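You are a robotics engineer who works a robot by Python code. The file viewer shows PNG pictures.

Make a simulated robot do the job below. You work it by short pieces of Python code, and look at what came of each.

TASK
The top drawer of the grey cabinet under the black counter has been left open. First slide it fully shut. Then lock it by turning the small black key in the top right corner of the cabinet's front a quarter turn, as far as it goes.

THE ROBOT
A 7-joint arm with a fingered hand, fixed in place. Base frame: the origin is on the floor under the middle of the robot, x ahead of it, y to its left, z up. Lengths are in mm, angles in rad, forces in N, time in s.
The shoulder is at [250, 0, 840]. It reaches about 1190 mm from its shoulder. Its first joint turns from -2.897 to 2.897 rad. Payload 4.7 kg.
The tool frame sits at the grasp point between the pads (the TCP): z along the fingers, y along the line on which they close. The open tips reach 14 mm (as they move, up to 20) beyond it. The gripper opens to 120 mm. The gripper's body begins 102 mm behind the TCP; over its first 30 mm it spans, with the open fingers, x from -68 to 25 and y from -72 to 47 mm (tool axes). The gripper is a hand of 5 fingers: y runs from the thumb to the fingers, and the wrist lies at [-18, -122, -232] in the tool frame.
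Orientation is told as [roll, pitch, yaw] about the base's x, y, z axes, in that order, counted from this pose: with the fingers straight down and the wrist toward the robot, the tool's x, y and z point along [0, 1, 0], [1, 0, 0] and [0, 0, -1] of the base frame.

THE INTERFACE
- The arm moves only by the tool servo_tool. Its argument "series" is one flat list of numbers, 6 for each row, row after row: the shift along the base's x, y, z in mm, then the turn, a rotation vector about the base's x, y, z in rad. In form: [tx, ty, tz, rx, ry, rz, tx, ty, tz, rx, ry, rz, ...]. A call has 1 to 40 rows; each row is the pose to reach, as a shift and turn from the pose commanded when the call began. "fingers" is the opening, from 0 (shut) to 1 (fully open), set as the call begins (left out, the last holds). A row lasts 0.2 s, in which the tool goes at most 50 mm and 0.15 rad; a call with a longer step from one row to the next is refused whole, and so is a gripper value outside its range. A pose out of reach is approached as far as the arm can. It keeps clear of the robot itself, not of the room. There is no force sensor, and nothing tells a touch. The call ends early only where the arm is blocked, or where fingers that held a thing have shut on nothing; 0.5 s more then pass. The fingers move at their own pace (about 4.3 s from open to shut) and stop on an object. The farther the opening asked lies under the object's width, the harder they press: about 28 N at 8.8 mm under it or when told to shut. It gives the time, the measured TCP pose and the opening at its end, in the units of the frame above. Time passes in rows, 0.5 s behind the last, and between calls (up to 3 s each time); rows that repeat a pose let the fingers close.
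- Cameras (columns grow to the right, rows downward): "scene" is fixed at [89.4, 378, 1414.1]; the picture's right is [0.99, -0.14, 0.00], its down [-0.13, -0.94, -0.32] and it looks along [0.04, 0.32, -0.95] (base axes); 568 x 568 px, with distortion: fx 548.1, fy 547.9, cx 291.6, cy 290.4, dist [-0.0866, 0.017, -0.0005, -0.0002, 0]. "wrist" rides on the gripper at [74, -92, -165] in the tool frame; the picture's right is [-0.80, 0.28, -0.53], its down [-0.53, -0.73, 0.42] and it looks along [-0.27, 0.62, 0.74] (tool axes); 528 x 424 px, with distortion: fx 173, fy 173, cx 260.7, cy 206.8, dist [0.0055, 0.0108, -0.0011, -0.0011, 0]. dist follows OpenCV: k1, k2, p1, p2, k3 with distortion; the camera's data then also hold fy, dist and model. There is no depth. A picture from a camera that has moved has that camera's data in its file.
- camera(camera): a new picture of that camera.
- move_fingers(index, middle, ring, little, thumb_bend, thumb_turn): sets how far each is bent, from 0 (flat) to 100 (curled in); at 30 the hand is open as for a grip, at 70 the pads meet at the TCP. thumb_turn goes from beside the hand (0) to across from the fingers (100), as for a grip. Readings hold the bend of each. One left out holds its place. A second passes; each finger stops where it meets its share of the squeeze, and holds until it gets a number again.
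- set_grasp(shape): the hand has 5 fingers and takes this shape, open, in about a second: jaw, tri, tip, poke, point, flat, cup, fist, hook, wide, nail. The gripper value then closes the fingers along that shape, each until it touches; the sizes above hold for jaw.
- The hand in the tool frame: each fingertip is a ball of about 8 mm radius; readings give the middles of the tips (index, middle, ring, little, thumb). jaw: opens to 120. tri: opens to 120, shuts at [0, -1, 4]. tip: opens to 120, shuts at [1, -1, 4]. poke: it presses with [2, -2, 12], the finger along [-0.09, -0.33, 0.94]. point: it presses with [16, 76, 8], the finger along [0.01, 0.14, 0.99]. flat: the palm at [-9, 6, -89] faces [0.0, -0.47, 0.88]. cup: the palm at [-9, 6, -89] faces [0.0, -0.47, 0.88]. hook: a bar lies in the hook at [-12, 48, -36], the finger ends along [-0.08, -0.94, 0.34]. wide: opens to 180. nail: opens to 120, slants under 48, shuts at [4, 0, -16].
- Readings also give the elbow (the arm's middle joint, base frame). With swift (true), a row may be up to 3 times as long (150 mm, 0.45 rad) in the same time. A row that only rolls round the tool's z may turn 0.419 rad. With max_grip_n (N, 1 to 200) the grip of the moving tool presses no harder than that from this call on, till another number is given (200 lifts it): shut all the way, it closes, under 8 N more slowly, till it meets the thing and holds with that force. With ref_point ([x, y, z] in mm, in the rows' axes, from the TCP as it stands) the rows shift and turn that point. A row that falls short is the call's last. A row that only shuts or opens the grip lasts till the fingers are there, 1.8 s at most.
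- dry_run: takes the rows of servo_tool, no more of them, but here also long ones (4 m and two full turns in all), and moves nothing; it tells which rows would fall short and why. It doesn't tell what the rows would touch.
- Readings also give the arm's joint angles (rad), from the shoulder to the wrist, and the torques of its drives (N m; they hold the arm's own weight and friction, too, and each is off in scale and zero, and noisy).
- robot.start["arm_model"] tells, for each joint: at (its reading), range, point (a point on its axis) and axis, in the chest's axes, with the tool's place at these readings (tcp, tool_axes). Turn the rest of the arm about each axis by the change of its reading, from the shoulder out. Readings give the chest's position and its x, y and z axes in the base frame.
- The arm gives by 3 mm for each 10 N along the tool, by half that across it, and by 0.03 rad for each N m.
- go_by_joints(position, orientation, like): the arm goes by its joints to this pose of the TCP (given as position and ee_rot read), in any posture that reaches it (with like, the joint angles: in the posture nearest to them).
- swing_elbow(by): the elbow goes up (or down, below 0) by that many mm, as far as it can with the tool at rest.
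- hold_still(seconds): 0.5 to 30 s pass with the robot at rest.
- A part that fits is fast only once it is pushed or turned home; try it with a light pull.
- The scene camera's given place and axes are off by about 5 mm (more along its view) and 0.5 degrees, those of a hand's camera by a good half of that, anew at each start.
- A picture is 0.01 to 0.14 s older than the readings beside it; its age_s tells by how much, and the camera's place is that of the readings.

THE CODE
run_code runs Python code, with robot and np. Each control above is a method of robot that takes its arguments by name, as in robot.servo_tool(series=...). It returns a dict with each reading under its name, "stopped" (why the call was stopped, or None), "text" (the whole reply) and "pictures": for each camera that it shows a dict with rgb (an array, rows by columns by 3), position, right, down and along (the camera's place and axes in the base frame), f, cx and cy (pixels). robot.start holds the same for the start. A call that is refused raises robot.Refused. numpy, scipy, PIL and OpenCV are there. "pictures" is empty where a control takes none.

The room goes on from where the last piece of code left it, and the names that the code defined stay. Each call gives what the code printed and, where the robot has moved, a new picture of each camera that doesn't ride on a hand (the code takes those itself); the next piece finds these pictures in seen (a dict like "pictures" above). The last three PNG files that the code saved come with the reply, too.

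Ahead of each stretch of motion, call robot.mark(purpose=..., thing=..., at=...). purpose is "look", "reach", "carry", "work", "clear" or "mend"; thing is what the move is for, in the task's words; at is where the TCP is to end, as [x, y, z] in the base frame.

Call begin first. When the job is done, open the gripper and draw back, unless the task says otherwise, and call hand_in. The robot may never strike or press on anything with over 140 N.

Request:
begin()

```text
The code runs in /workdir/runs/start0.
t: 0.0
position: [343.6, 569.3, 812.3]
ee_rot: [0.001, 0.0, 0.0]
width: 119.7
shape: jaw
bend: [30.0, 30.0, 30.0, 30.0, 30.0, 97.0]
fingertips: [[6.4, 67.7, 3.8], [-12.6, 68.2, 5.2], [-32.9, 69.3, 0.7], [-51.0, 66.8, -21.7], [0.2, -69.3, 3.4]]
joint angles: [-1.621, 0.166, 0.295, 1.78, -0.75, 1.08, 2.049]
joint torques: [-0.81, -22.71, -21.56, -13.17, -1.12, 0.31, 0.18]
elbow: [237.4, 187.8, 1277.4]
chest position: [250.2, -0.1, 839.2]
chest axes: [[1.0, -0.0002, -0.0001], [0.0002, 1.0, -0.0002], [0.0001, 0.0002, 1.0]]
at 0 s; pictures: scene
```

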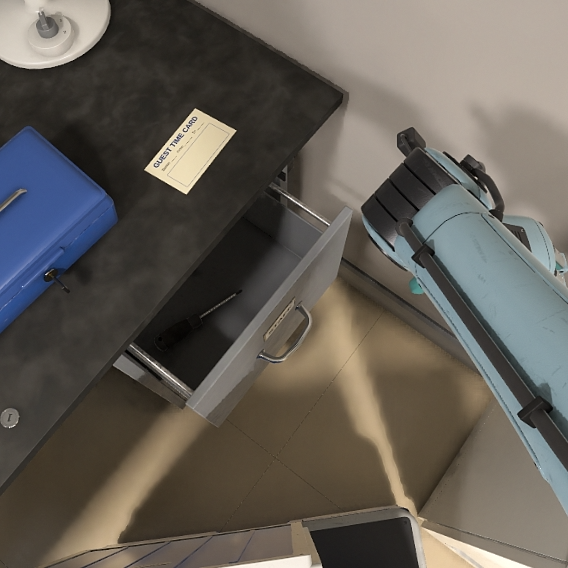

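```python
from PIL import Image
import cv2
print({k:v for k,v in robot.start.items() if k not in('pictures','text')})
s=robot.camera(camera='scene'); w=robot.camera(camera='wrist')
S=s['pictures']['scene']; W=w['pictures']['wrist']
for P in (S,W): print({k:v for k,v in P.items() if k!='rgb'})
Image.fromarray(S['rgb']).resize((1136,1136),Image.LANCZOS).save('s.png')
Image.fromarray(W['rgb']).resize((1056,848),Image.LANCZOS).save('w.png')
```

```text
{'stopped': None, 't': 0.0, 'position': [343.6, 569.3, 812.3], 'ee_rot': [0.001, 0.0, 0.0], 'width': 119.7, 'shape': 'jaw', 'bend': [30.0, 30.0, 30.0, 30.0, 30.0, 97.0], 'fingertips': [[6.4, 67.7, 3.8], [-12.6, 68.2, 5.2], [-32.9, 69.3, 0.7], [-51.0, 66.8, -21.7], [0.2, -69.3, 3.4]], 'joint angles': [-1.621, 0.166, 0.295, 1.78, -0.75, 1.08, 2.049], 'joint torques': [-0.81, -22.71, -21.56, -13.17, -1.12, 0.31, 0.18], 'elbow': [237.4, 187.8, 1277.4], 'chest position': [250.2, -0.1, 839.2], 'chest axes': [[1.0, -0.0002, -0.0001], [0.0002, 1.0, -0.0002], [0.0001, 0.0002, 1.0]], 'arm_model': {'at': [-1.62211, 0.16511, 0.29531, 1.77989, -0.74979, 1.08001, 2.04884], 'range': [[-2.86234, 2.86234], [-1.46608, 2.05949], [-0.45379, 1.65806], [0.03491, 2.56563], [-2.86234, 2.86234], [-2.00713, 2.00713], [-3.00197, 3.00197]], 'point': [[-0.1, -0.1, -159.9], [-0.1, -0.1, 0.1], [-2.1, 39.9, 240.6], [-9.7, 186.1, 440.1], [-16.6, 320.8, 387.6], [-28.4, 551.1, 205.2], [13.8, 551.1, 149.3]], 'axis': [[0.0001, 0.0002, -1.0], [-0.9987, -0.0513, -0.0001], [-0.9987, -0.0513, -0.0001], [-0.9987, -0.0513, -0.0001], [-0.0402, 0.7832, -0.6205], [-0.7092, -0.4598, -0.5345], [0.6019, 0.0, -0.7986]], 'slides': [False, False, False, False, False, False, False], 'tcp': [94.1, 568.9, -27.1], 'tool_axes': [[0.0003, 1.0, 0.0002], [1.0, -0.0003, 0.0001], [0.0001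, 0.0002, -1.0]]}}
{'position': array([  89.4,  378. , 1414.1]), 'right': array([ 0.9901, -0.1405,  0.    ]), 'down': array([-0.1331, -0.938 , -0.3202]), 'along': array([ 0.045 ,  0.317 , -0.9474]), 'f': 548.1, 'cx': 291.6, 'cy': 290.4, 'fy': 547.9, 'dist': array([-0.0866,  0.017 , -0.0005, -0.0002,  0.    ]), 'model': 'radial', 'age_s': 0.063}
{'position': array([253.1, 643.1, 977.8]), 'right': array([ 0.2795, -0.8037,  0.5253]), 'down': array([-0.7336, -0.5317, -0.4232]), 'along': array([ 0.6194, -0.267 , -0.7383]), 'f': 173.0, 'cx': 260.7, 'cy': 206.8, 'fy': 173.0, 'dist': array([ 0.0055,  0.0108, -0.0011, -0.0011,  0.    ]), 'model': 'radial', 'age_s': 0.024}
at 0 s; pictures: s.png, w.png
```

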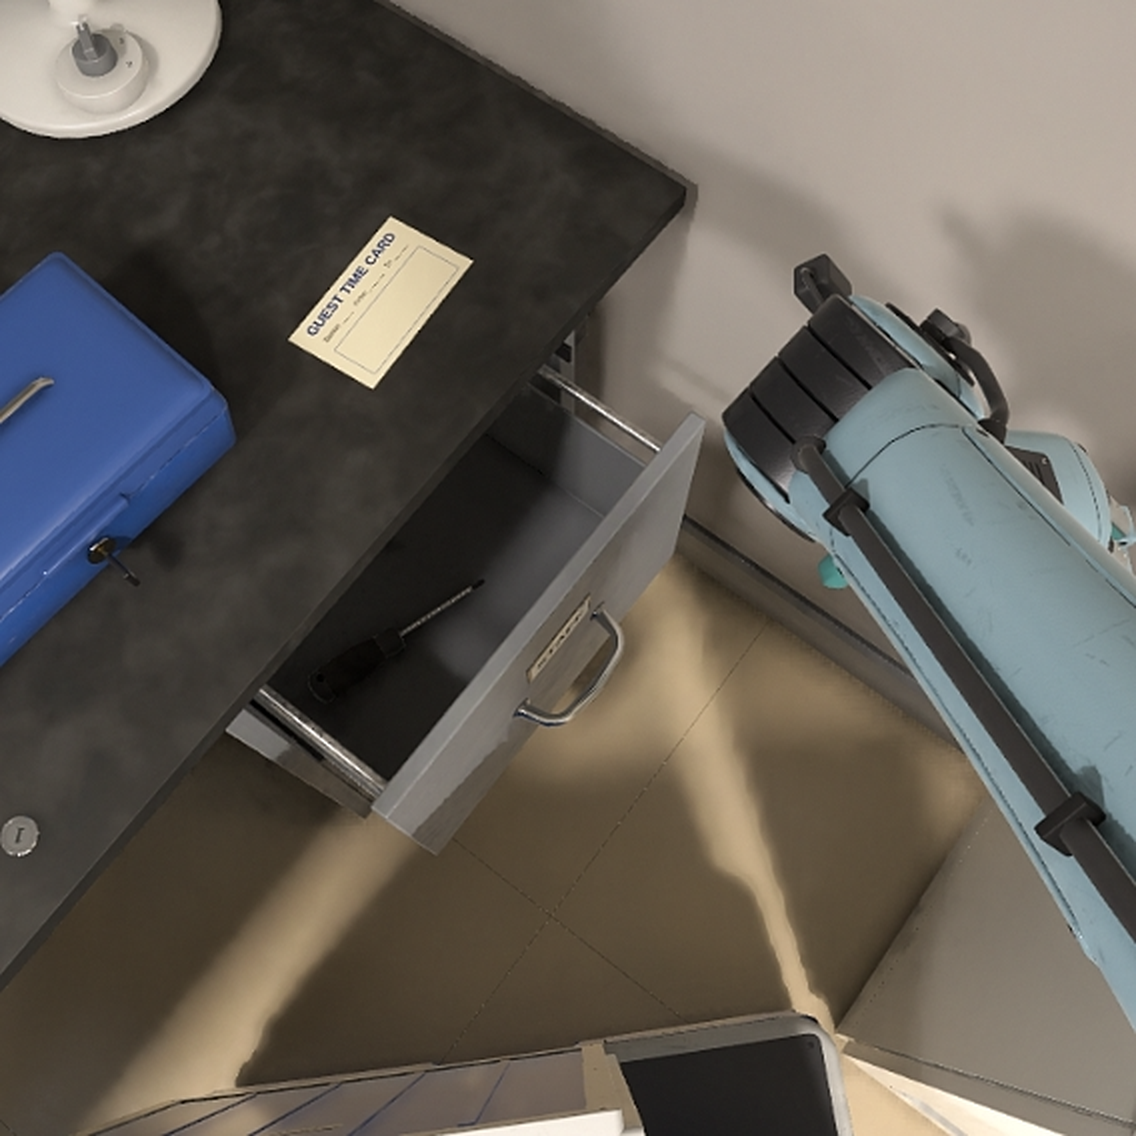

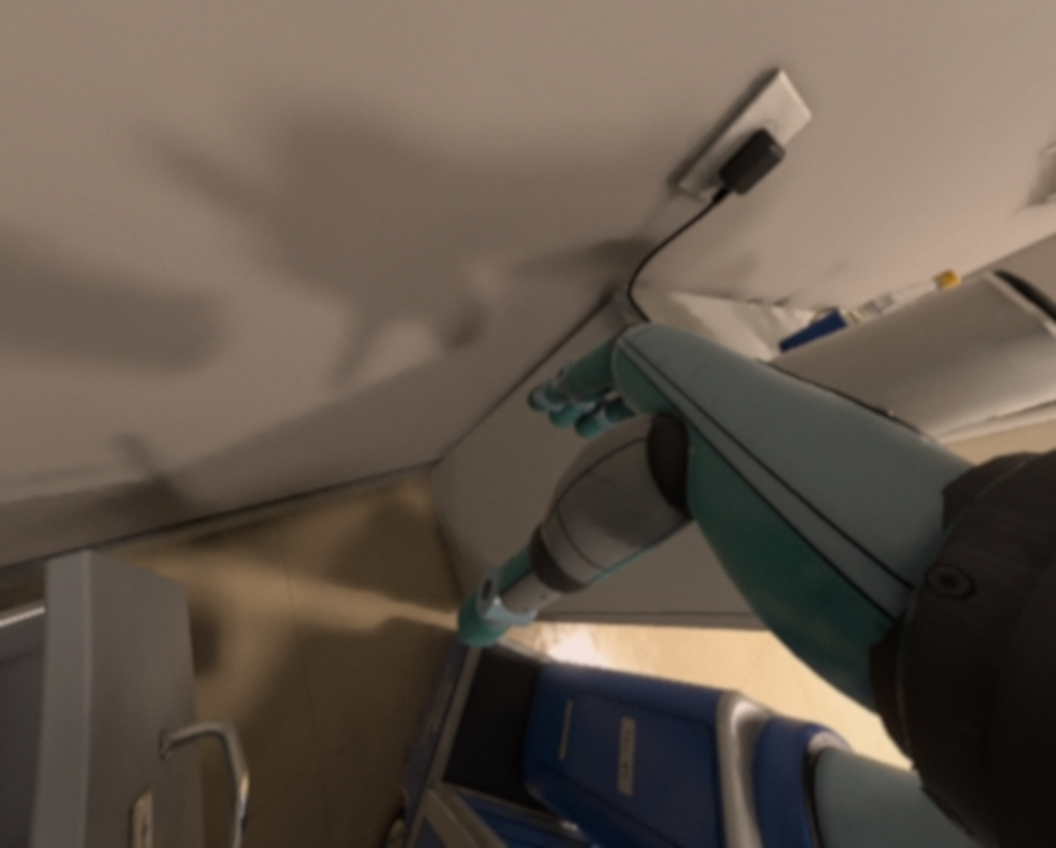

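```python
def K(P): return np.array([[P['f'],0,P['cx']],[0,P['fy'],P['cy']],[0,0,1.]])
def Rm(P): return np.array([P['right'],P['down'],P['along']]).T
def ray(P,u,v):
    p=cv2.undistortPoints(np.array([[[u,v]]],float),K(P),np.array(P['dist'],float))[0,0]
    d=Rm(P)@np.array([p[0],p[1],1]); return np.array(P['position'],float),d/np.linalg.norm(d)
def proj(P,X):
    X=np.atleast_2d(np.array(X,float)); c=(X-P['position'])@Rm(P)
    return cv2.projectPoints(c,np.zeros(3),np.zeros(3),K(P),np.array(P['dist'],float))[0][:,0]
def tri(*rays):
    A=np.zeros((3,3));b=np.zeros(3)
    for o,d in rays:
        M=np.eye(3)-np.outer(d,d);A+=M;b+=M@o
    X=np.linalg.solve(A,b)
    return X,[round(float(np.linalg.norm(np.cross(X-o,d))),1) for o,d in rays]
def atz(P,u,v,z):
    o,d=ray(P,u,v); return o+d*(z-o[2])/d[2]
def crop(P,x0,y0,x1,y1,sc,name,gamma=1.0,grid=10,pts=None):
    im=P['rgb'][y0:y1,x0:x1].astype(float)/255
    im=(255*im**gamma).astype(np.uint8)
    im=cv2.resize(im,None,fx=sc,fy=sc,interpolation=cv2.INTER_CUBIC)
    im=np.ascontiguousarray(im)
    for x in range((x0//grid+1)*grid,x1,grid):
        X=int((x-x0+.5)*sc); cv2.line(im,(X,0),(X,8),(255,255,0),1); cv2.putText(im,str(x),(X-12,20),0,.38,(255,255,0),1)
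    for y in range((y0//grid+1)*grid,y1,grid):
        Y=int((y-y0+.5)*sc); cv2.line(im,(0,Y),(8,Y),(255,255,0),1); cv2.putText(im,str(y),(10,Y+4),0,.38,(255,255,0),1)
    if pts is not None:
        for u,v in pts: cv2.circle(im,(int((u-x0+.5)*sc),int((v-y0+.5)*sc)),3,(255,0,0),1)
    Image.fromarray(im).save(name)
np.set_printoptions(precision=3,suppress=True)
S0,W0=S,W
crop(S,250,140,370,260,8,'a.png',0.6)
crop(S,170,280,330,440,6,'b.png',0.7)
crop(W,0,260,150,424,6,'c.png',0.7)
```

```text
at 0 s; pictures: a.png, b.png, c.png
```

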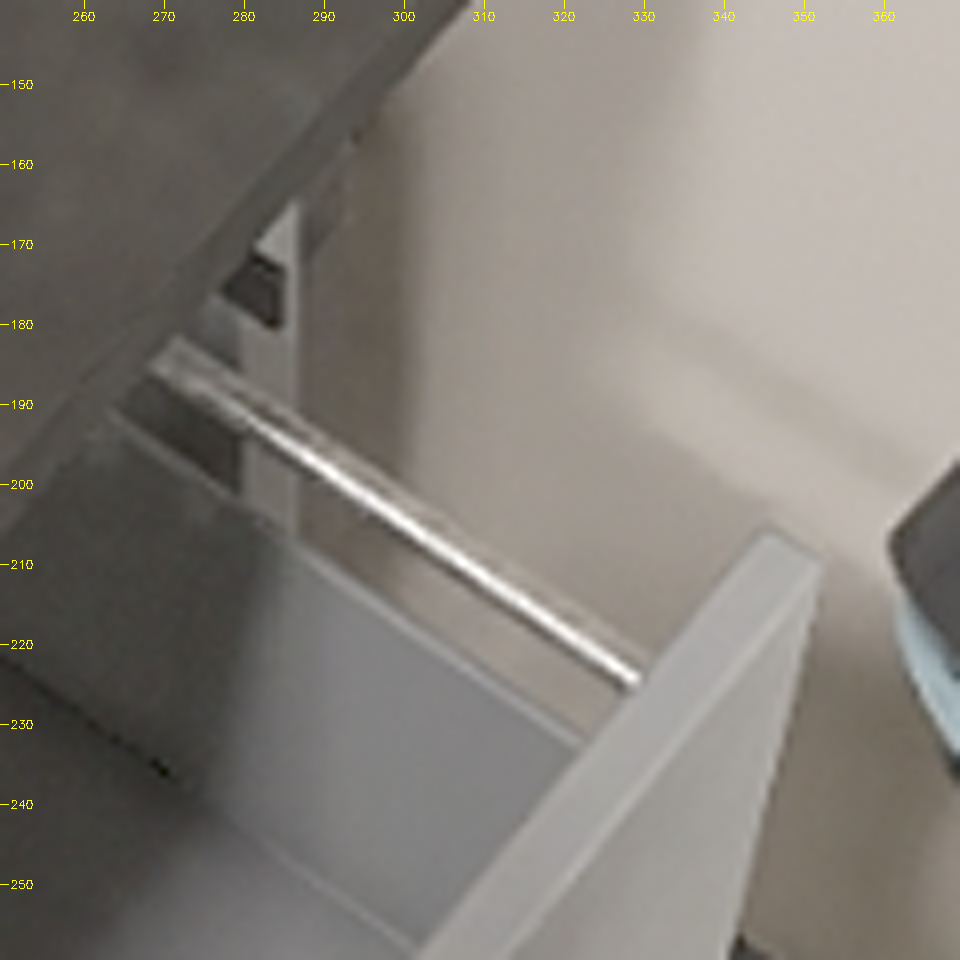

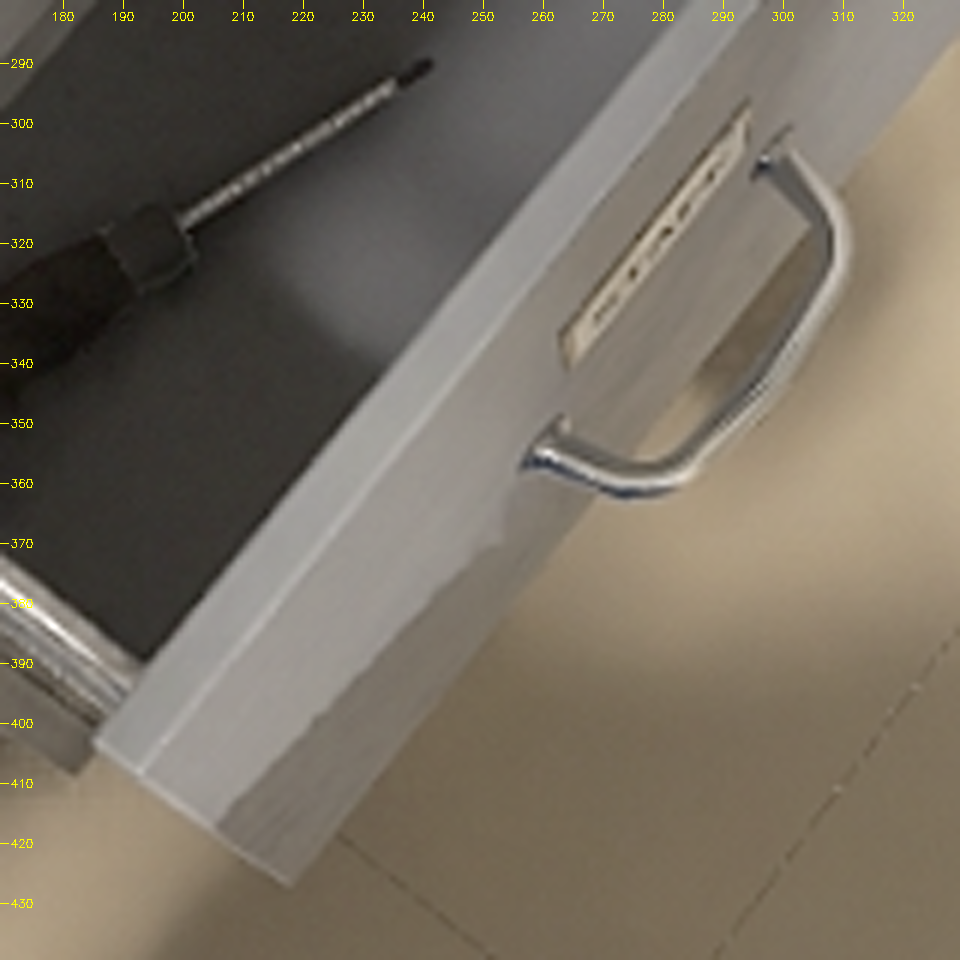

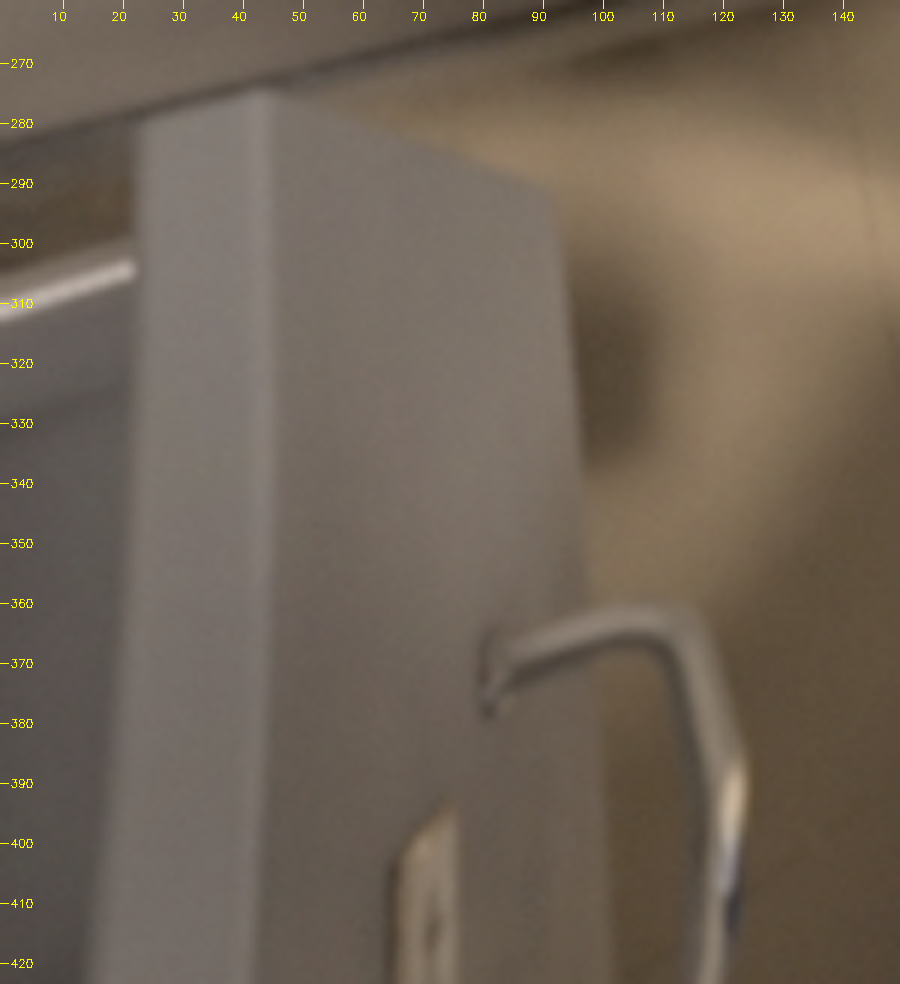

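```python
print('front top right',tri(ray(S,352.3,210.3),ray(W,45,274.5)))
print('back top right',tri(ray(S,345.7,205.5),ray(W,22.5,280)))
print('handle foot R',tri(ray(S,298.5,305),ray(W,82,371)))
print('bottom right',tri(ray(S,336,279),ray(W,92,292)))
print('label tr',tri(ray(S,294.5,297),ray(W,66,402)))
for z in (680,700,720,740):
    a=atz(S,352.3,210.3,z);b=atz(S,193,408.5,z);print(z,a,b,np.linalg.norm(a-b),np.degrees(np.arctan2(*(a-b)[[1,0]])))
crop(S,90,320,210,440,8,'a.png',0.6)
crop(S,260,70,380,190,8,'b.png',0.6)
crop(S,300,220,480,400,5,'c.png',0.6)
```

```text
front top right (array([250.993, 771.132, 597.505]), [5.7, 5.7])
back top right (array([240.462, 782.735, 596.818]), [4.2, 4.2])
handle foot R (array([147.503, 660.532, 468.043]), [6.6, 6.6])
bottom right (array([247.305, 762.517, 289.778]), [6.3, 6.3])
label tr (array([137.466, 650.864, 549.667]), [5.6, 5.6])
680 [231.641 735.809 680.   ] [-28.442 478.205 680.   ] 366.06499094679464 44.725596817133635
700 [227.766 726.061 700.   ] [-25.232 475.475 700.   ] 356.0918267744259 44.725596817133635
720 [223.891 716.313 720.   ] [-22.021 472.745 720.   ] 346.1186626020571 44.725596817133635
740 [220.016 706.564 740.   ] [-18.811 470.015 740.   ] 336.14549842968836 44.72559681713363
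at 0 s; pictures: a.png, b.png, c.png
```

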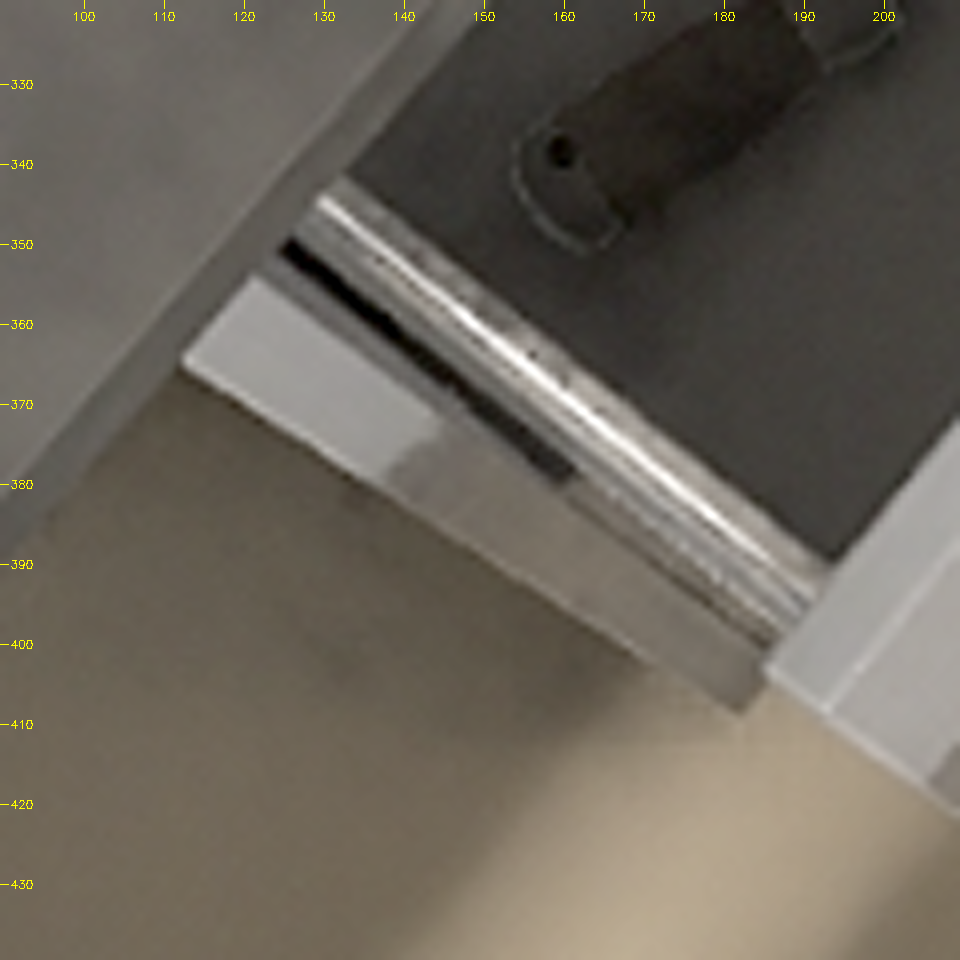

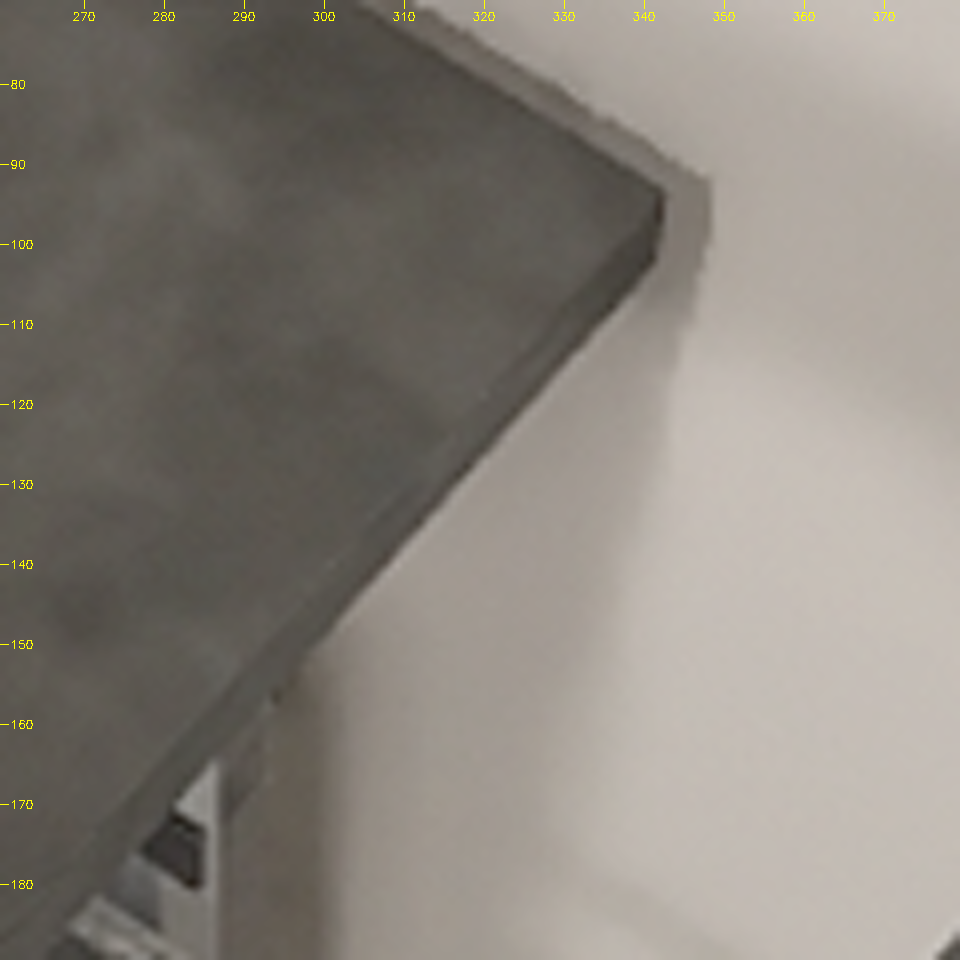

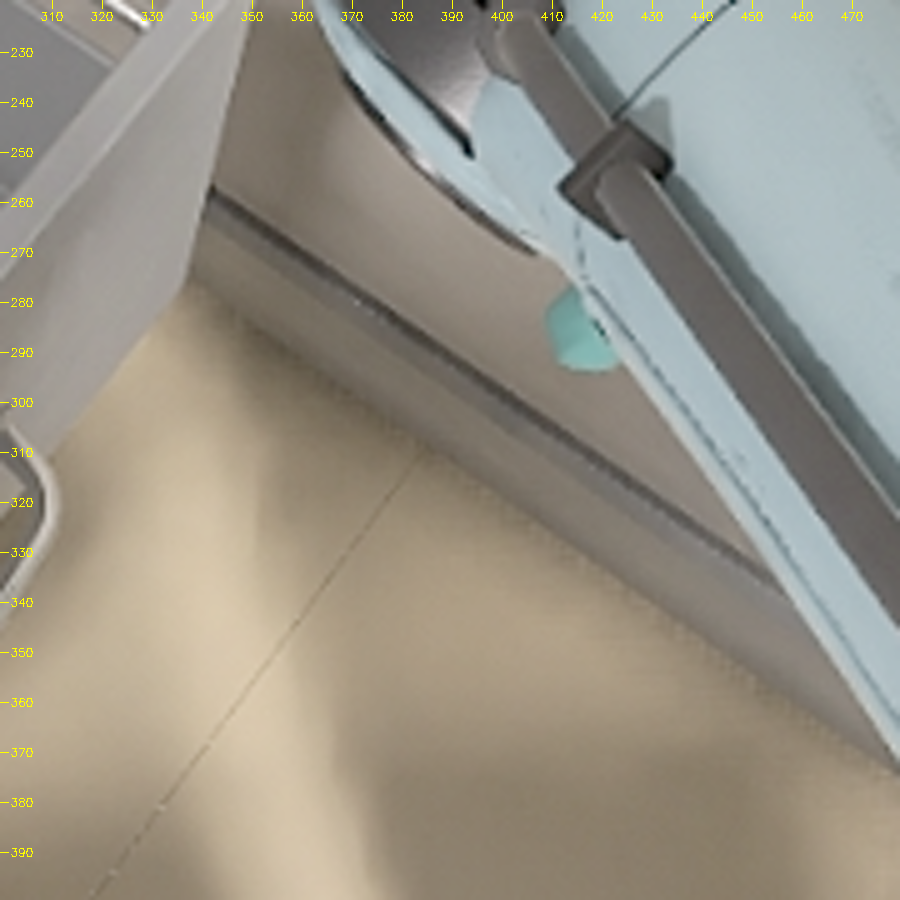

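```python
def setframe(deg):
    global U,D,Z,C
    a=np.radians(deg);U=np.array([np.cos(a),np.sin(a),0]);D=np.array([-np.sin(a),np.cos(a),0]);Z=np.array([0,0,1.]);C=np.array([U,D,Z]).T
setframe(44.7)
c=lambda X: np.array(X)@C
b=lambda x: C@np.array(x,float)
for n,p,z in [('drawer TR',(352.3,210.3),597),('drawer TL',(193,408.5),597),('drawer TL back',(185.5,403),597),('drawer BL',(218,427),290),('cab floor L',(182,408.5),0),
 ('wall floor1',(385,310),0),('wall floor2',(470,368),0),('tile',(275,457),0),('tile2',(222,530),0),('tile3',(226,418),0),('pillar1',(417,517),0),('pillar2',(490,397),0),
 ('counter corner',(342.5,93.5),750),('counter edge',(0,478),750),('counter corner',(342.5,93.5),900),('counter edge',(0,478),900),('counter back',(190,0),750),
 ('handleL',(260,354),468),('handleR',(298.5,305),468),('handle mid',(297,342),468),('cabR',(287,165),650),('cabR',(287,165),620),('cabL',(112,364.5),600),('cabL',(112,364.5),500),('base',(405,508),300),('base',(100,555),300)]:
    X=atz(S,*p,z);print(n,X,c(X))
print('shoulder',c([250,0,840]),'tcp',c([343.6,569.3,812.3]))
for n,p in [('w floor corner',(215,238)),('w floor wall',(100,267))]:
    X=atz(W,*p,0);print(n,X,c(X))
```

```text
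drawer TR [247.724 776.264 597.   ] [722.102 377.521 597.   ]
drawer TL [-41.766 489.534 597.   ] [314.649 377.339 597.   ]
drawer TL back [-52.108 499.085 597.   ] [314.016 391.402 597.   ]
drawer BL [-44.377 487.831 290.   ] [311.595 377.965 290.   ]
cab floor L [-165.62   574.799    0.   ] [286.588 525.063   0.   ]
wall floor1 [398.224 760.441  -0.   ] [817.947 260.412  -0.   ]
wall floor2 [590.322 572.101   0.   ] [822.013  -8.58    0.   ]
tile [ 54.182 423.468   0.   ] [336.378 262.889   0.   ]
tile2 [-95.229 270.648   0.   ] [122.684 259.36    0.   ]
tile3 [-56.388 535.794   0.   ] [336.794 420.505   0.   ]
pillar1 [376.734 232.141   0.   ] [431.069 -99.987   0.   ]
pillar2 [624.657 489.969   0.   ] [788.647 -91.111   0.   ]
counter corner [238.386 893.257 750.   ] [797.757 467.247 750.   ]
counter edge [-253.305  416.582  750.   ] [112.973 474.28  750.   ]
counter corner [204.735 776.876 900.   ] [691.976 408.194 900.   ]
counter edge [-175.898  407.868  900.   ] [161.864 413.638 900.   ]
counter back [  28.423 1111.673  750.   ] [802.148 770.184 750.   ]
handleL [ 62.838 585.599 468.   ] [456.573 372.043 468.   ]
handleR [142.764 665.247 468.   ] [569.408 372.438 468.   ]
handle mid [130.259 597.877 468.   ] [513.131 333.347 468.   ]
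cabR [148.212 844.754 650.   ] [699.545 496.199 650.   ]
cabR [150.521 863.08  620.   ] [714.076 507.601 620.   ]
cabL [-157.961  571.2    600.   ] [289.501 517.118 600.   ]
cabL [-188.345  594.932  500.   ] [284.596 555.359 500.   ]
base [296.064 282.857 300.   ] [409.402  -7.195 300.   ]
base [-291.36   277.499  300.   ] [-11.908 402.187 300.   ]
shoulder [ 177.7   -175.849  840.   ] tcp [644.673 162.972 812.3  ]
w floor corner [677.163 488.373   0.   ] [ 824.846 -129.178    0.   ]
w floor wall [333.626 846.928   0.   ] [832.866 367.325   0.   ]
at 0 s; pictures: none, as the robot has not moved
```

```python
from scipy.spatial.transform import Rotation as Ro, Slerp
AM=robot.start['arm_model']; CH=np.array(robot.start['chest position'])
R0=np.array([[0,1,0],[1,0,0],[0,0,-1.]]).T
def Rof(r): return Ro.from_euler('xyz',r['ee_rot']).as_matrix()@R0
def fk(q):
    R=np.eye(3);t=np.zeros(3);pts=[];axs=[]
    for i in range(7):
        p=np.array(AM['point'][i]);a=np.array(AM['axis'][i]);a=a/np.linalg.norm(a)
        pts.append(R@p+t+CH);axs.append(R@a)
        Ri=Ro.from_rotvec(a*(q[i]-AM['at'][i])).as_matrix()
        t=R@(p-Ri@p)+t;R=R@Ri
    return R@np.array(AM['tcp'])+t+CH,R@np.array(AM['tool_axes']).T,np.array(pts),np.array(axs)
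def jac(q):
    p,R,pts,axs=fk(q);return np.vstack([np.cross(axs,p-pts).T,axs.T])
def ik(p,R,q):
    q=np.array(q,float);rg=np.array(AM['range'])
    for _ in range(100):
        p1,R1,_,_=fk(q);e=np.r_[(p-p1)/300,Ro.from_matrix(R@R1.T).as_rotvec()]
        J=jac(q);J[:3]/=300
        dq=J.T@np.linalg.solve(J@J.T+1e-4*np.eye(6),e);q=np.clip(q+dq*min(1,.2/max(1e-9,abs(dq).max())),rg[:,0],rg[:,1])
        if np.linalg.norm(e)<1e-4:break
    return q,np.linalg.norm(e)
def rows(poses,p0,Ra):
    return [float(v) for p,R in poses for v in np.r_[p-p0,Ro.from_matrix(R@Ra.T).as_rotvec()]]
def ease(n): 
    s=np.arange(1,n+1)/n; return 0.5*s+0.5*(3*s**2-2*s**3)
cmdp=np.array(robot.start['position']);cmdR=Rof(robot.start)
R1=np.array([Z,U,D]).T
def Rk(a): return Ro.from_rotvec(D*a).as_matrix()@R1   # a>0 clockwise as seen from the front
pA=b([605,325,548]); pc=b([610,200,560])
sl=Slerp([0,1],Ro.from_matrix([cmdR,R1]))
path=[((1-s)**2*cmdp+2*s*(1-s)*pc+s*s*pA, sl(s).as_matrix()) for s in ease(16)]
q=robot.start['joint angles']
def show(path,q,every=2):
    for i,(p,R) in enumerate(path):
        q,e=ik(p,R,q)
        if i%every==every-1 or i==len(path)-1:
            pts=fk(q)[2];print(i,q.round(2),round(e,3),'tcp',c(p).round(),'wr',c(pts[5]).round(),'el',c(pts[3]).round(),'cam',c(p+R@[74,-92,-165]).round())
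    return q
qA=show(path,q)
print(robot.dry_run(series=rows(path,cmdp,cmdR))['text'])
pk=b([705,505,630])
for sg in (1,-1):
    p2=[(b([605,510,548]),R1),(pk,R1)]+[(pk,Rk(sg*a)) for a in np.linspace(.26,1.57,6)]
    show(p2,qA,1)
    print(robot.dry_run(series=rows(path+p2,cmdp,cmdR))['text'])
o,d=ray(W,310,145);o=c(o);d=c(d);print('box top',o+d*(828-o[0])/d[0])
```

```text
1 [-1.62  0.12  0.36  1.86 -0.83  0.86  2.19] 0.0 tcp [639. 170. 772.] wr [ 524.  209. 1005.] el [ 298.  -43. 1278.] cam [611. 265. 949.]
3 [-1.6   0.05  0.51  1.94 -1.09  0.59  2.5 ] 0.0 tcp [632. 182. 720.] wr [499. 171. 947.] el [ 299.  -45. 1267.] cam [585. 241. 908.]
5 [-1.58 -0.24  1.07  1.72 -1.58  0.39  3.  ] 0.0 tcp [624. 199. 667.] wr [476. 130. 873.] el [ 284.  -67. 1209.] cam [558. 214. 858.]
7 [-1.56 -0.97  1.66  1.38 -1.76  0.27  3.  ] 0.861 tcp [617. 222. 620.] wr [453.  95. 970.] el [ 168. -186. 1138.] cam [534. 186. 802.]
9 [-1.59 -1.47  1.66  1.62 -2.16  0.36  3.  ] 1.589 tcp [612. 249. 585.] wr [ 367.   24. 1032.] el [  72. -288. 1096.] cam [518. 166. 745.]
11 [-1.63 -1.47  1.66  1.7  -2.48  0.61  3.  ] 1.905 tcp [608. 278. 563.] wr [ 355.   27. 1001.] el [  76. -292. 1096.] cam [511. 156. 692.]
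13 [-1.48 -0.57  1.66  1.24 -2.86  0.71  3.  ] 1.739 tcp [606. 305. 552.] wr [520. 114. 855.] el [ 257. -109. 1120.] cam [510. 155. 650.]
15 [-1.47 -0.65  1.66  1.25 -2.86  0.75  3.  ] 1.931 tcp [605. 325. 548.] wr [517. 107. 887.] el [ 239. -125. 1128.] cam [513. 160. 622.]
would fall short: row 8, 9, 10, 11, 12, 13, 14, 15, 16 (row 8: joint 3, 7 at its end (1 is at the shoulder); short by 21.0 mm and 0.122 rad; another posture of the arm reaches the last pose)
fingertips at the last pose, as now bent (base frame): [[247.0, 707.0, 555.0], [247.0, 708.0, 535.0], [251.0, 705.0, 515.0], [265.0, 688.0, 497.0], [151.0, 610.0, 548.0]]
0 [-1.79  0.08  1.66  0.4  -2.75  0.86  3.  ] 1.743 tcp [605. 510. 548.] wr [520. 366. 803.] el [313.  38. 999.] cam [513. 345. 622.]
1 [-1.66 -0.16  1.66  0.48 -2.83  0.66  3.  ] 1.811 tcp [705. 505. 630.] wr [575. 302. 919.] el [ 311.  -16. 1054.] cam [613. 340. 704.]
2 [-1.73 -0.91  1.66  0.85 -2.35  0.58  3.  ] 2.474 tcp [705. 505. 630.] wr [ 433.  181. 1168.] el [ 181. -172. 1139.] cam [635. 340. 725.]
3 [-1.75 -1.47  1.66  1.23 -2.06  0.45  3.  ] 2.755 tcp [705. 505. 630.] wr [ 330.   44. 1201.] el [  90. -303. 1096.] cam [662. 340. 740.]
4 [-1.59  0.26  1.47  0.66 -0.6  -0.44  2.68] 0.0 tcp [705. 505. 630.] wr [606. 273. 704.] el [382.  38. 993.] cam [692. 340. 747.]
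5 [-1.56  0.47  0.92  1.16 -0.79 -0.52  3.  ] 0.0 tcp [705. 505. 630.] wr [628. 273. 727.] el [ 431.   76. 1060.] cam [723. 340. 747.]
6 [-1.53  1.   -0.17  1.82 -0.99 -0.6   3.  ] 0.324 tcp [705. 505. 630.] wr [656. 271. 742.] el [ 480.  107. 1103.] cam [753. 340. 738.]
7 [-1.49  1.03 -0.17  1.76 -1.33 -0.67  3.  ] 0.806 tcp [705. 505. 630.] wr [689. 264. 741.] el [ 496.   98. 1093.] cam [779. 340. 722.]
would fall short: row 8, 9, 10, 11, 12, 13, 14, 15, 16, 17, 18, 19, 20, 21, 23, 24 (row 8: joint 3, 7 at its end (1 is at the shoulder); short by 21.0 mm and 0.122 rad; another posture of the arm reaches the last pose)
fingertips at the last pose, as now bent (base frame): [[149.0, 862.0, 562.0], [134.0, 849.0, 562.0], [123.0, 831.0, 561.0], [126.0, 803.0, 563.0], [144.0, 857.0, 699.0]]
0 [-1.79  0.08  1.66  0.4  -2.75  0.86  3.  ] 1.743 tcp [605. 510. 548.] wr [520. 366. 803.] el [313.  38. 999.] cam [513. 345. 622.]
1 [-1.66 -0.16  1.66  0.48 -2.83  0.66  3.  ] 1.811 tcp [705. 505. 630.] wr [575. 302. 919.] el [ 311.  -16. 1054.] cam [613. 340. 704.]
2 [-1.62  0.03  1.66  0.3  -2.86  0.75  3.  ] 1.687 tcp [705. 505. 630.] wr [616. 313. 878.] el [ 340.    5. 1013.] cam [597. 340. 678.]
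3 [-1.59  0.08  1.66  0.3  -2.86  0.87  3.  ] 1.583 tcp [705. 505. 630.] wr [633. 300. 844.] el [ 352.    7. 1000.] cam [588. 340. 648.]
4 [-1.55  0.17  1.66  0.29 -2.86  0.99  3.  ] 1.485 tcp [705. 505. 630.] wr [652. 280. 789.] el [370.   8. 977.] cam [588. 340. 617.]
5 [-1.5   0.28  1.66  0.29 -2.86  1.14  3.  ] 1.441 tcp [705. 505. 630.] wr [664. 254. 720.] el [387.   9. 948.] cam [595. 340. 587.]
6 [-1.46  0.39  1.66  0.29 -2.86  1.31  3.  ] 1.468 tcp [705. 505. 630.] wr [665. 220. 642.] el [403.   7. 914.] cam [610. 340. 560.]
7 [-1.42  0.52  1.66  0.3  -2.86  1.52  3.  ] 1.566 tcp [705. 505. 630.] wr [654. 181. 561.] el [415.   2. 876.] cam [631. 340. 538.]
would fall short: row 8, 9, 10, 11, 12, 13, 14, 15, 16, 17, 18, 19, 20, 21, 22, 23, 24 (row 8: joint 3, 7 at its end (1 is at the shoulder); short by 21.0 mm and 0.122 rad; another posture of the arm reaches the last pose)
fingertips at the last pose, as now bent (base frame): [[139.0, 853.0, 698.0], [152.0, 867.0, 698.0], [170.0, 878.0, 699.0], [198.0, 875.0, 697.0], [144.0, 857.0, 561.0]]
box top [828.    -95.188 794.311]
at 0 s; pictures: scene
```

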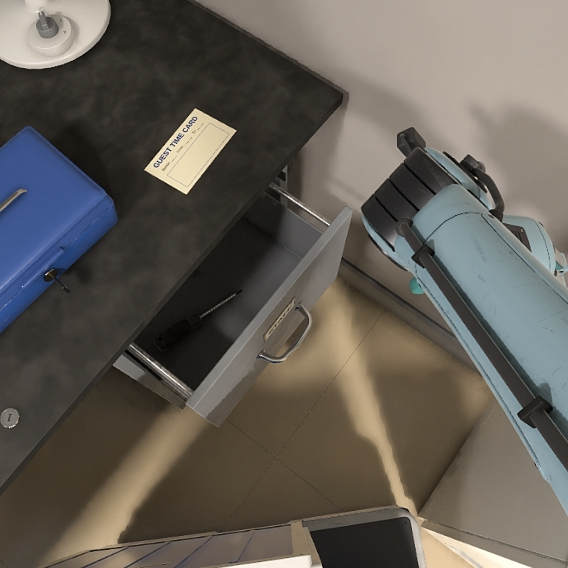

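```python
rg=np.array(AM['range'])
def ik3(p,R,q,j3,clip=False):
    q=np.array(q,float);q[2]=j3;idx=[0,1,3,4,5,6]
    for _ in range(80):
        p1,R1_,_,_=fk(q);e=np.r_[(p-p1)/300,Ro.from_matrix(R@R1_.T).as_rotvec()]
        if np.linalg.norm(e)<1e-4:break
        J=jac(q)[:,idx];J[:3]/=300
        dq=J.T@np.linalg.solve(J@J.T+1e-4*np.eye(6),e);q[idx]+=dq*min(1,.4/max(1e-9,abs(dq).max()))
    return q,np.linalg.norm(e)
def sols(p,R,j3):
    out=[]
    for j5 in (-2,0,2):
        for j6 in (-.8,.8):
            for j7 in (-2,1):
                q,e=ik3(p,R,[-1.6,.5,j3,1.3,j5,j6,j7],j3)
                q=(q+np.pi)%(2*np.pi)-np.pi
                if e<1e-3 and q[3]>0 and abs(q[0]+1.6)<1 and not any(abs(q-o).max()<.05 for o in out): out.append(q)
    return sorted(out,key=lambda q:q[5])
for nm,p in (('pre',pA),('key',pk)):
  for a in (-90,-45,0,45,90,135):
    for q in sols(p,Rk(np.radians(a)),0.8):
        print(nm,a,q.round(2),'ok' if ((q>rg[:,0])&(q<rg[:,1])).all() else 'LIM',c(fk(q)[2][5]).round())
```

```text
pre -90 [-1.32  1.05  0.8   1.19 -0.97 -2.16  0.1 ] LIM [623.  93. 426.]
pre -90 [-1.32  1.05  0.8   1.19  2.17  2.16 -3.04] LIM [623.  93. 426.]
pre -45 [-1.43  0.98  0.8   1.43 -0.45 -2.07  0.86] LIM [531.  93. 449.]
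pre -45 [-1.43  0.98  0.8   1.43  2.7   2.07 -2.28] LIM [531.  93. 449.]
pre 0 [-1.5   0.79  0.8   1.67 -0.2  -1.69  1.55] ok [483.  93. 530.]
pre 0 [-1.5   0.79  0.8   1.67  2.94  1.69 -1.6 ] LIM [483.  93. 530.]
pre 45 [-1.47  0.56  0.8   1.77 -0.4  -1.12  2.25] ok [506.  93. 622.]
pre 45 [-1.47  0.56  0.8   1.77  2.74  1.12 -0.89] ok [506.  93. 622.]
pre 90 [-1.36  0.48  0.8   1.65 -1.14 -0.82 -2.9 ] ok [587.  93. 670.]
pre 90 [-1.36  0.48  0.8   1.65  2.    0.82  0.24] ok [587.  93. 670.]
pre 135 [-1.27  0.6   0.8   1.4  -1.72 -1.16 -1.87] ok [679.  93. 647.]
pre 135 [-1.27  0.6   0.8   1.4   1.42  1.16  1.27] ok [679.  93. 647.]
key -90 [-1.47  1.06  0.8   0.7  -0.69 -1.8   0.45] ok [723. 273. 508.]
key -90 [-1.47  1.06  0.8   0.7   2.46  1.8  -2.69] ok [723. 273. 508.]
key -45 [-1.56  0.91  0.8   1.02 -0.27 -1.62  1.01] ok [631. 273. 531.]
key -45 [-1.56  0.91  0.8   1.02  2.87  1.62 -2.13] LIM [631. 273. 531.]
key 0 [-1.62  0.71  0.8   1.25 -0.1  -1.19  1.61] ok [583. 273. 612.]
key 0 [-1.62  0.71  0.8   1.25  3.05  1.19 -1.54] LIM [583. 273. 612.]
key 45 [-1.59  0.54  0.8   1.29 -0.41 -0.65  2.46] ok [606. 273. 704.]
key 45 [-1.59  0.54  0.8   1.29  2.73  0.65 -0.68] ok [606. 273. 704.]
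key 90 [-1.5   0.54  0.8   1.12 -1.52 -0.64 -2.23] ok [687. 273. 752.]
key 90 [-1.5   0.54  0.8   1.11  1.62  0.64  0.91] ok [687. 273. 752.]
key 135 [-1.42  0.72  0.8   0.81 -1.81 -1.17 -1.34] ok [779. 273. 729.]
key 135 [-1.42  0.72  0.8   0.81  1.33  1.17  1.8 ] ok [779. 273. 729.]
at 0 s; pictures: none, as the robot has not moved
```

```python
def RK(a,sk=12,lean=0):
    # roll a (deg, cw from front), skew about tool x, lean about tool y
    return Rk(np.radians(a))@Ro.from_rotvec([0,np.radians(lean),0]).as_matrix()@Ro.from_rotvec([np.radians(sk),0,0]).as_matrix()
print(c(RK(0).T))
for sk in (8,12,16):
  for j3 in (0.4,1.2):
    print(sk,j3,[ (a,sols(pk,RK(a,sk),j3)[-1][4:].round(2).tolist()) for a in (-90,-20,0,90)])
pA=b([625,320,550]); RA=RK(55,12)
sl=Slerp([0,1],Ro.from_matrix([cmdR,RA]))
print('angle',Ro.from_matrix(RA@cmdR.T).magnitude())
pc=b([600,230,640])
path=[((1-s)**2*cmdp+2*s*(1-s)*pc+s*s*pA, sl(s).as_matrix()) for s in ease(20)]
qA=show(path,robot.start['joint angles'])
p2=[(b([625,510,550]),RA),(pk,RA)]+[(pk,RK(a)) for a in (30,0,30,60,90,100,60,30,0,-30,-60,-90)]
print(robot.dry_run(series=rows(path+p2,cmdp,cmdR))['text'])
```

```text
[[ 0.     0.     1.   ]
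 [ 0.978  0.208  0.   ]
 [-0.208  0.978  0.   ]]
8 0.4 [(-90, [2.37, 1.76, -2.78]), (-20, [2.82, 1.44, -1.78]), (0, [2.84, 1.26, -1.48]), (90, [1.92, 0.79, 0.58])]
8 1.2 [(-90, [2.39, 1.58, -2.6]), (-20, [2.8, 1.23, -1.71]), (0, [2.81, 1.06, -1.41]), (90, [1.69, 0.74, 0.89])]
12 0.4 [(-90, [2.34, 1.7, -2.78]), (-20, [2.73, 1.4, -1.75]), (0, [2.74, 1.26, -1.44]), (90, [1.98, 0.86, 0.52])]
12 1.2 [(-90, [2.35, 1.53, -2.6]), (-20, [2.7, 1.21, -1.66]), (0, [2.7, 1.06, -1.34]), (90, [1.79, 0.79, 0.8])]
16 0.4 [(-90, [2.31, 1.64, -2.78]), (-20, [2.63, 1.37, -1.72]), (0, [2.64, 1.25, -1.4]), (90, [2.04, 0.93, 0.46])]
16 1.2 [(-90, [2.31, 1.47, -2.6]), (-20, [2.6, 1.18, -1.61]), (0, [2.59, 1.06, -1.28]), (90, [1.87, 0.85, 0.72])]
angle 1.741826238222691
1 [-1.6   0.14  0.32  1.81 -0.71  0.95  2.08] 0.0 tcp [639. 172. 791.] wr [ 543.  219. 1031.] el [ 301.  -42. 1280.] cam [629. 270. 968.]
3 [-1.57  0.12  0.35  1.86 -0.65  0.77  2.1 ] 0.0 tcp [633. 184. 762.] wr [ 542.  195. 1009.] el [ 303.  -48. 1278.] cam [627. 254. 952.]
5 [-1.53  0.11  0.4   1.91 -0.58  0.53  2.1 ] 0.0 tcp [626. 199. 729.] wr [543. 165. 976.] el [ 311.  -51. 1274.] cam [626. 234. 929.]
7 [-1.48  0.13  0.43  1.97 -0.42  0.26  2.01] 0.0 tcp [621. 217. 694.] wr [544. 133. 932.] el [ 330.  -48. 1264.] cam [626. 210. 897.]
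9 [-1.43 -0.08  0.91  1.73  0.69  0.14  0.95] 0.0 tcp [617. 236. 661.] wr [548. 104. 877.] el [ 329.  -61. 1215.] cam [629. 187. 857.]
11 [-1.38 -0.43  1.61  1.25  1.16  0.3   0.55] 0.0 tcp [616. 256. 629.] wr [552.  81. 815.] el [ 292.  -97. 1115.] cam [633. 166. 810.]
13 [-1.35 -0.31  1.66  1.2   1.81  0.45 -0.04] 0.0 tcp [617. 275. 602.] wr [557.  66. 751.] el [ 322.  -83. 1084.] cam [639. 151. 761.]
15 [-1.33 -0.14  1.66  1.14  2.07  0.66 -0.26] 0.0 tcp [619. 293. 579.] wr [562.  61. 689.] el [ 357.  -65. 1051.] cam [644. 142. 712.]
17 [-1.33  0.02  1.66  1.05  2.19  0.84 -0.33] 0.0 tcp [622. 309. 562.] wr [566.  63. 637.] el [ 384.  -49. 1015.] cam [650. 139. 670.]
19 [-1.34  0.14  1.66  0.96  2.24  0.96 -0.34] 0.0 tcp [625. 320. 550.] wr [570.  67. 598.] el [400. -38. 984.] cam [654. 139. 638.]
every row is in reach
fingertips at the last pose, as now bent (base frame): [[129.0, 862.0, 696.0], [142.0, 877.0, 696.0], [160.0, 888.0, 698.0], [188.0, 885.0, 701.0], [154.0, 846.0, 562.0]]
at 0 s; pictures: scene
```

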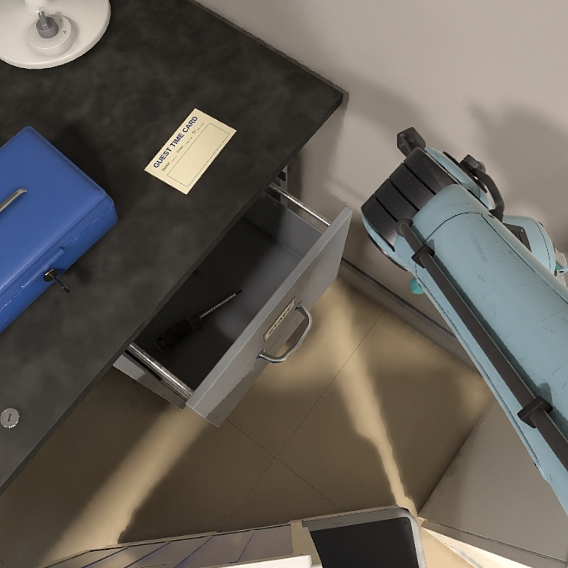

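```python
q0=np.array(robot.start['joint angles'])
qB=sols(pA,RA,0.7)[-1];print(qB)
path=[]
for s in ease(22):
    q=q0+(qB-q0)*s; q[5]-=0.5*np.sin(np.pi*s)
    p,R,_,_=fk(q); path.append((p,R))
path[-1]=(pA,RA)
qA=show(path,q0)
for p,R in path[1::2]: print(c(p+R@[0,40,10]).round(),c(p+R@[-60,40,0]).round())
pp=[(cmdp,cmdR)]+path
print(max(np.linalg.norm(a[0]-b_[0]) for a,b_ in zip(pp,pp[1:])),max(Ro.from_matrix(a[1]@b_[1].T).magnitude() for a,b_ in zip(pp,pp[1:])))
print(robot.dry_run(series=rows(path+p2,cmdp,cmdR))['text'])
```

```text
[-1.336  0.691  0.7    1.713  2.378  1.191 -0.631]
1 [-1.6   0.2   0.3   1.79 -0.57  1.    1.9 ] 0.0 tcp [616. 180. 766.] wr [ 556.  233. 1017.] el [ 317.  -26. 1271.] cam [628. 285. 939.]
3 [-1.58  0.25  0.32  1.79 -0.33  0.89  1.69] 0.0 tcp [581. 208. 718.] wr [569. 229. 980.] el [ 337.  -12. 1257.] cam [623. 293. 897.]
5 [-1.56  0.31  0.34  1.79 -0.04  0.77  1.44] 0.0 tcp [550. 241. 675.] wr [582. 220. 935.] el [ 360.    3. 1239.] cam [621. 299. 856.]
7 [-1.53  0.36  0.39  1.78  0.29  0.68  1.16] 0.0 tcp [529. 272. 638.] wr [593. 208. 886.] el [ 386.   17. 1216.] cam [624. 298. 816.]
9 [-1.49  0.41  0.46  1.76  0.64  0.63  0.86] 0.0 tcp [518. 295. 606.] wr [601. 191. 833.] el [ 412.   27. 1189.] cam [630. 289. 775.]
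11 [-1.46  0.43  0.56  1.71  0.98  0.65  0.57] 0.0 tcp [511. 312. 580.] wr [604. 170. 781.] el [ 434.   32. 1157.] cam [635. 274. 735.]
13 [-1.43  0.45  0.69  1.66  1.31  0.73  0.3 ] 0.0 tcp [511. 328. 564.] wr [602. 147. 732.] el [ 452.   33. 1123.] cam [641. 254. 701.]
15 [-1.4   0.46  0.81  1.59  1.62  0.83  0.05] 0.0 tcp [526. 341. 558.] wr [596. 123. 687.] el [ 465.   29. 1090.] cam [647. 229. 676.]
17 [-1.37  0.46  0.93  1.53  1.91  0.94 -0.18] 0.0 tcp [557. 345. 556.] wr [588. 101. 649.] el [ 472.   23. 1061.] cam [653. 199. 658.]
19 [-1.35  0.46  1.02  1.47  2.15  1.04 -0.39] 0.0 tcp [594. 336. 554.] wr [578.  82. 619.] el [ 476.   16. 1037.] cam [655. 166. 646.]
21 [-1.34  0.47  1.09  1.44  2.34  1.11 -0.54] 0.0 tcp [625. 320. 550.] wr [569.  67. 598.] el [ 478.   11. 1019.] cam [654. 139. 638.]
[643. 154. 749.] [605. 109. 763.]
[605. 185. 693.] [571. 137. 708.]
[570. 224. 643.] [539. 173. 656.]
[545. 260. 602.] [515. 208. 610.]
[529. 288. 567.] [497. 237. 570.]
[518. 310. 540.] [482. 261. 538.]
[515. 332. 523.] [475. 287. 516.]
[531. 353. 518.] [486. 314. 504.]
[566. 362. 520.] [517. 333. 497.]
[609. 355. 521.] [560. 337. 490.]
[646. 338. 520.] [598. 328. 484.]
33.31462385496514 0.11806246675722308
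every row is in reach
fingertips at the last pose, as now bent (base frame): [[129.0, 862.0, 696.0], [142.0, 877.0, 696.0], [160.0, 888.0, 698.0], [188.0, 885.0, 701.0], [154.0, 846.0, 562.0]]
at 0 s; pictures: scene
```

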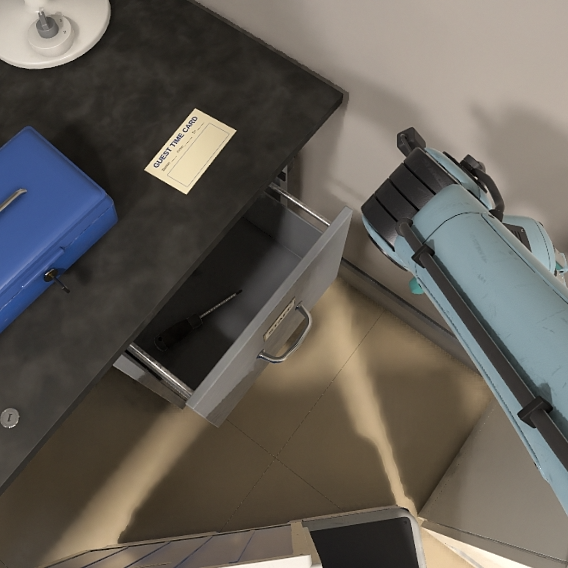

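```python
pA=b([625,325,552]); RA=RK(60,12)
qB=sols(pA,RA,0.7)[-1]
path=[];pc=b([590,230,610])
for s in ease(20):
    q=q0+(qB-q0)*s; q[5]-=0.62*np.sin(np.pi*s)
    path.append(((1-s)**2*cmdp+2*s*(1-s)*pc+s*s*pA,fk(q)[1]))
path[-1]=(pA,RA)
qA=show(path,q0)
def steps(path):
    pp=[(cmdp,cmdR)]+path
    return max(np.linalg.norm(a[0]-b_[0]) for a,b_ in zip(pp,pp[1:])),max(Ro.from_matrix(a[1]@b_[1].T).magnitude() for a,b_ in zip(pp,pp[1:]))
print(steps(path))
print([c(R[:,2]).round(2).tolist() for p,R in path[1::2]])
print(robot.dry_run(series=rows(path+p2,cmdp,cmdR))['text'])
```

```text
1 [-1.55  0.2   0.28  1.77 -0.54  0.99  1.81] 0.0 tcp [638. 172. 787.] wr [ 579.  216. 1040.] el [ 318.  -39. 1276.] cam [650. 271. 963.]
3 [-1.47  0.23  0.28  1.77 -0.27  0.87  1.52] 0.0 tcp [630. 184. 754.] wr [ 617.  184. 1017.] el [ 343.  -41. 1268.] cam [671. 255. 940.]
5 [-1.39  0.27  0.31  1.78  0.05  0.75  1.23] 0.0 tcp [622. 199. 718.] wr [644. 148. 975.] el [ 371.  -42. 1254.] cam [687. 234. 907.]
7 [-1.34  0.31  0.36  1.79  0.36  0.66  0.97] 0.0 tcp [616. 217. 681.] wr [656. 124. 923.] el [ 399.  -37. 1234.] cam [698. 218. 866.]
9 [-1.31  0.37  0.43  1.76  0.64  0.63  0.78] 0.0 tcp [612. 237. 646.] wr [664. 112. 872.] el [ 428.  -28. 1208.] cam [708. 210. 823.]
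11 [-1.29  0.43  0.5   1.71  0.92  0.68  0.59] 0.0 tcp [611. 258. 616.] wr [675. 101. 817.] el [ 458.  -20. 1174.] cam [722. 201. 776.]
13 [-1.26  0.48  0.6   1.65  1.25  0.76  0.34] 0.0 tcp [613. 278. 592.] wr [676.  82. 756.] el [ 486.  -17. 1134.] cam [729. 183. 729.]
15 [-1.25  0.5   0.75  1.59  1.64  0.87  0.03] 0.0 tcp [616. 297. 573.] wr [652.  65. 692.] el [ 499.  -13. 1091.] cam [718. 162. 686.]
17 [-1.28  0.5   0.89  1.54  2.01  0.99 -0.25] 0.0 tcp [621. 313. 560.] wr [612.  62. 640.] el [ 497.   -1. 1054.] cam [691. 148. 655.]
19 [-1.34  0.51  1.    1.5   2.31  1.1  -0.45] 0.0 tcp [625. 325. 552.] wr [574.  72. 605.] el [ 486.   17. 1027.] cam [661. 144. 637.]
(np.float64(20.821497321104545), 0.1263434663622529)
[[-0.18, 0.1, -0.98], [-0.36, 0.24, -0.9], [-0.47, 0.4, -0.78], [-0.52, 0.54, -0.66], [-0.53, 0.65, -0.55], [-0.52, 0.75, -0.4], [-0.47, 0.85, -0.21], [-0.36, 0.93, -0.03], [-0.22, 0.97, 0.11], [-0.1, 0.98, 0.18]]
every row is in reach
fingertips at the last pose, as now bent (base frame): [[129.0, 862.0, 696.0], [142.0, 877.0, 696.0], [160.0, 888.0, 698.0], [188.0, 885.0, 701.0], [154.0, 846.0, 562.0]]
at 0 s; pictures: scene
```

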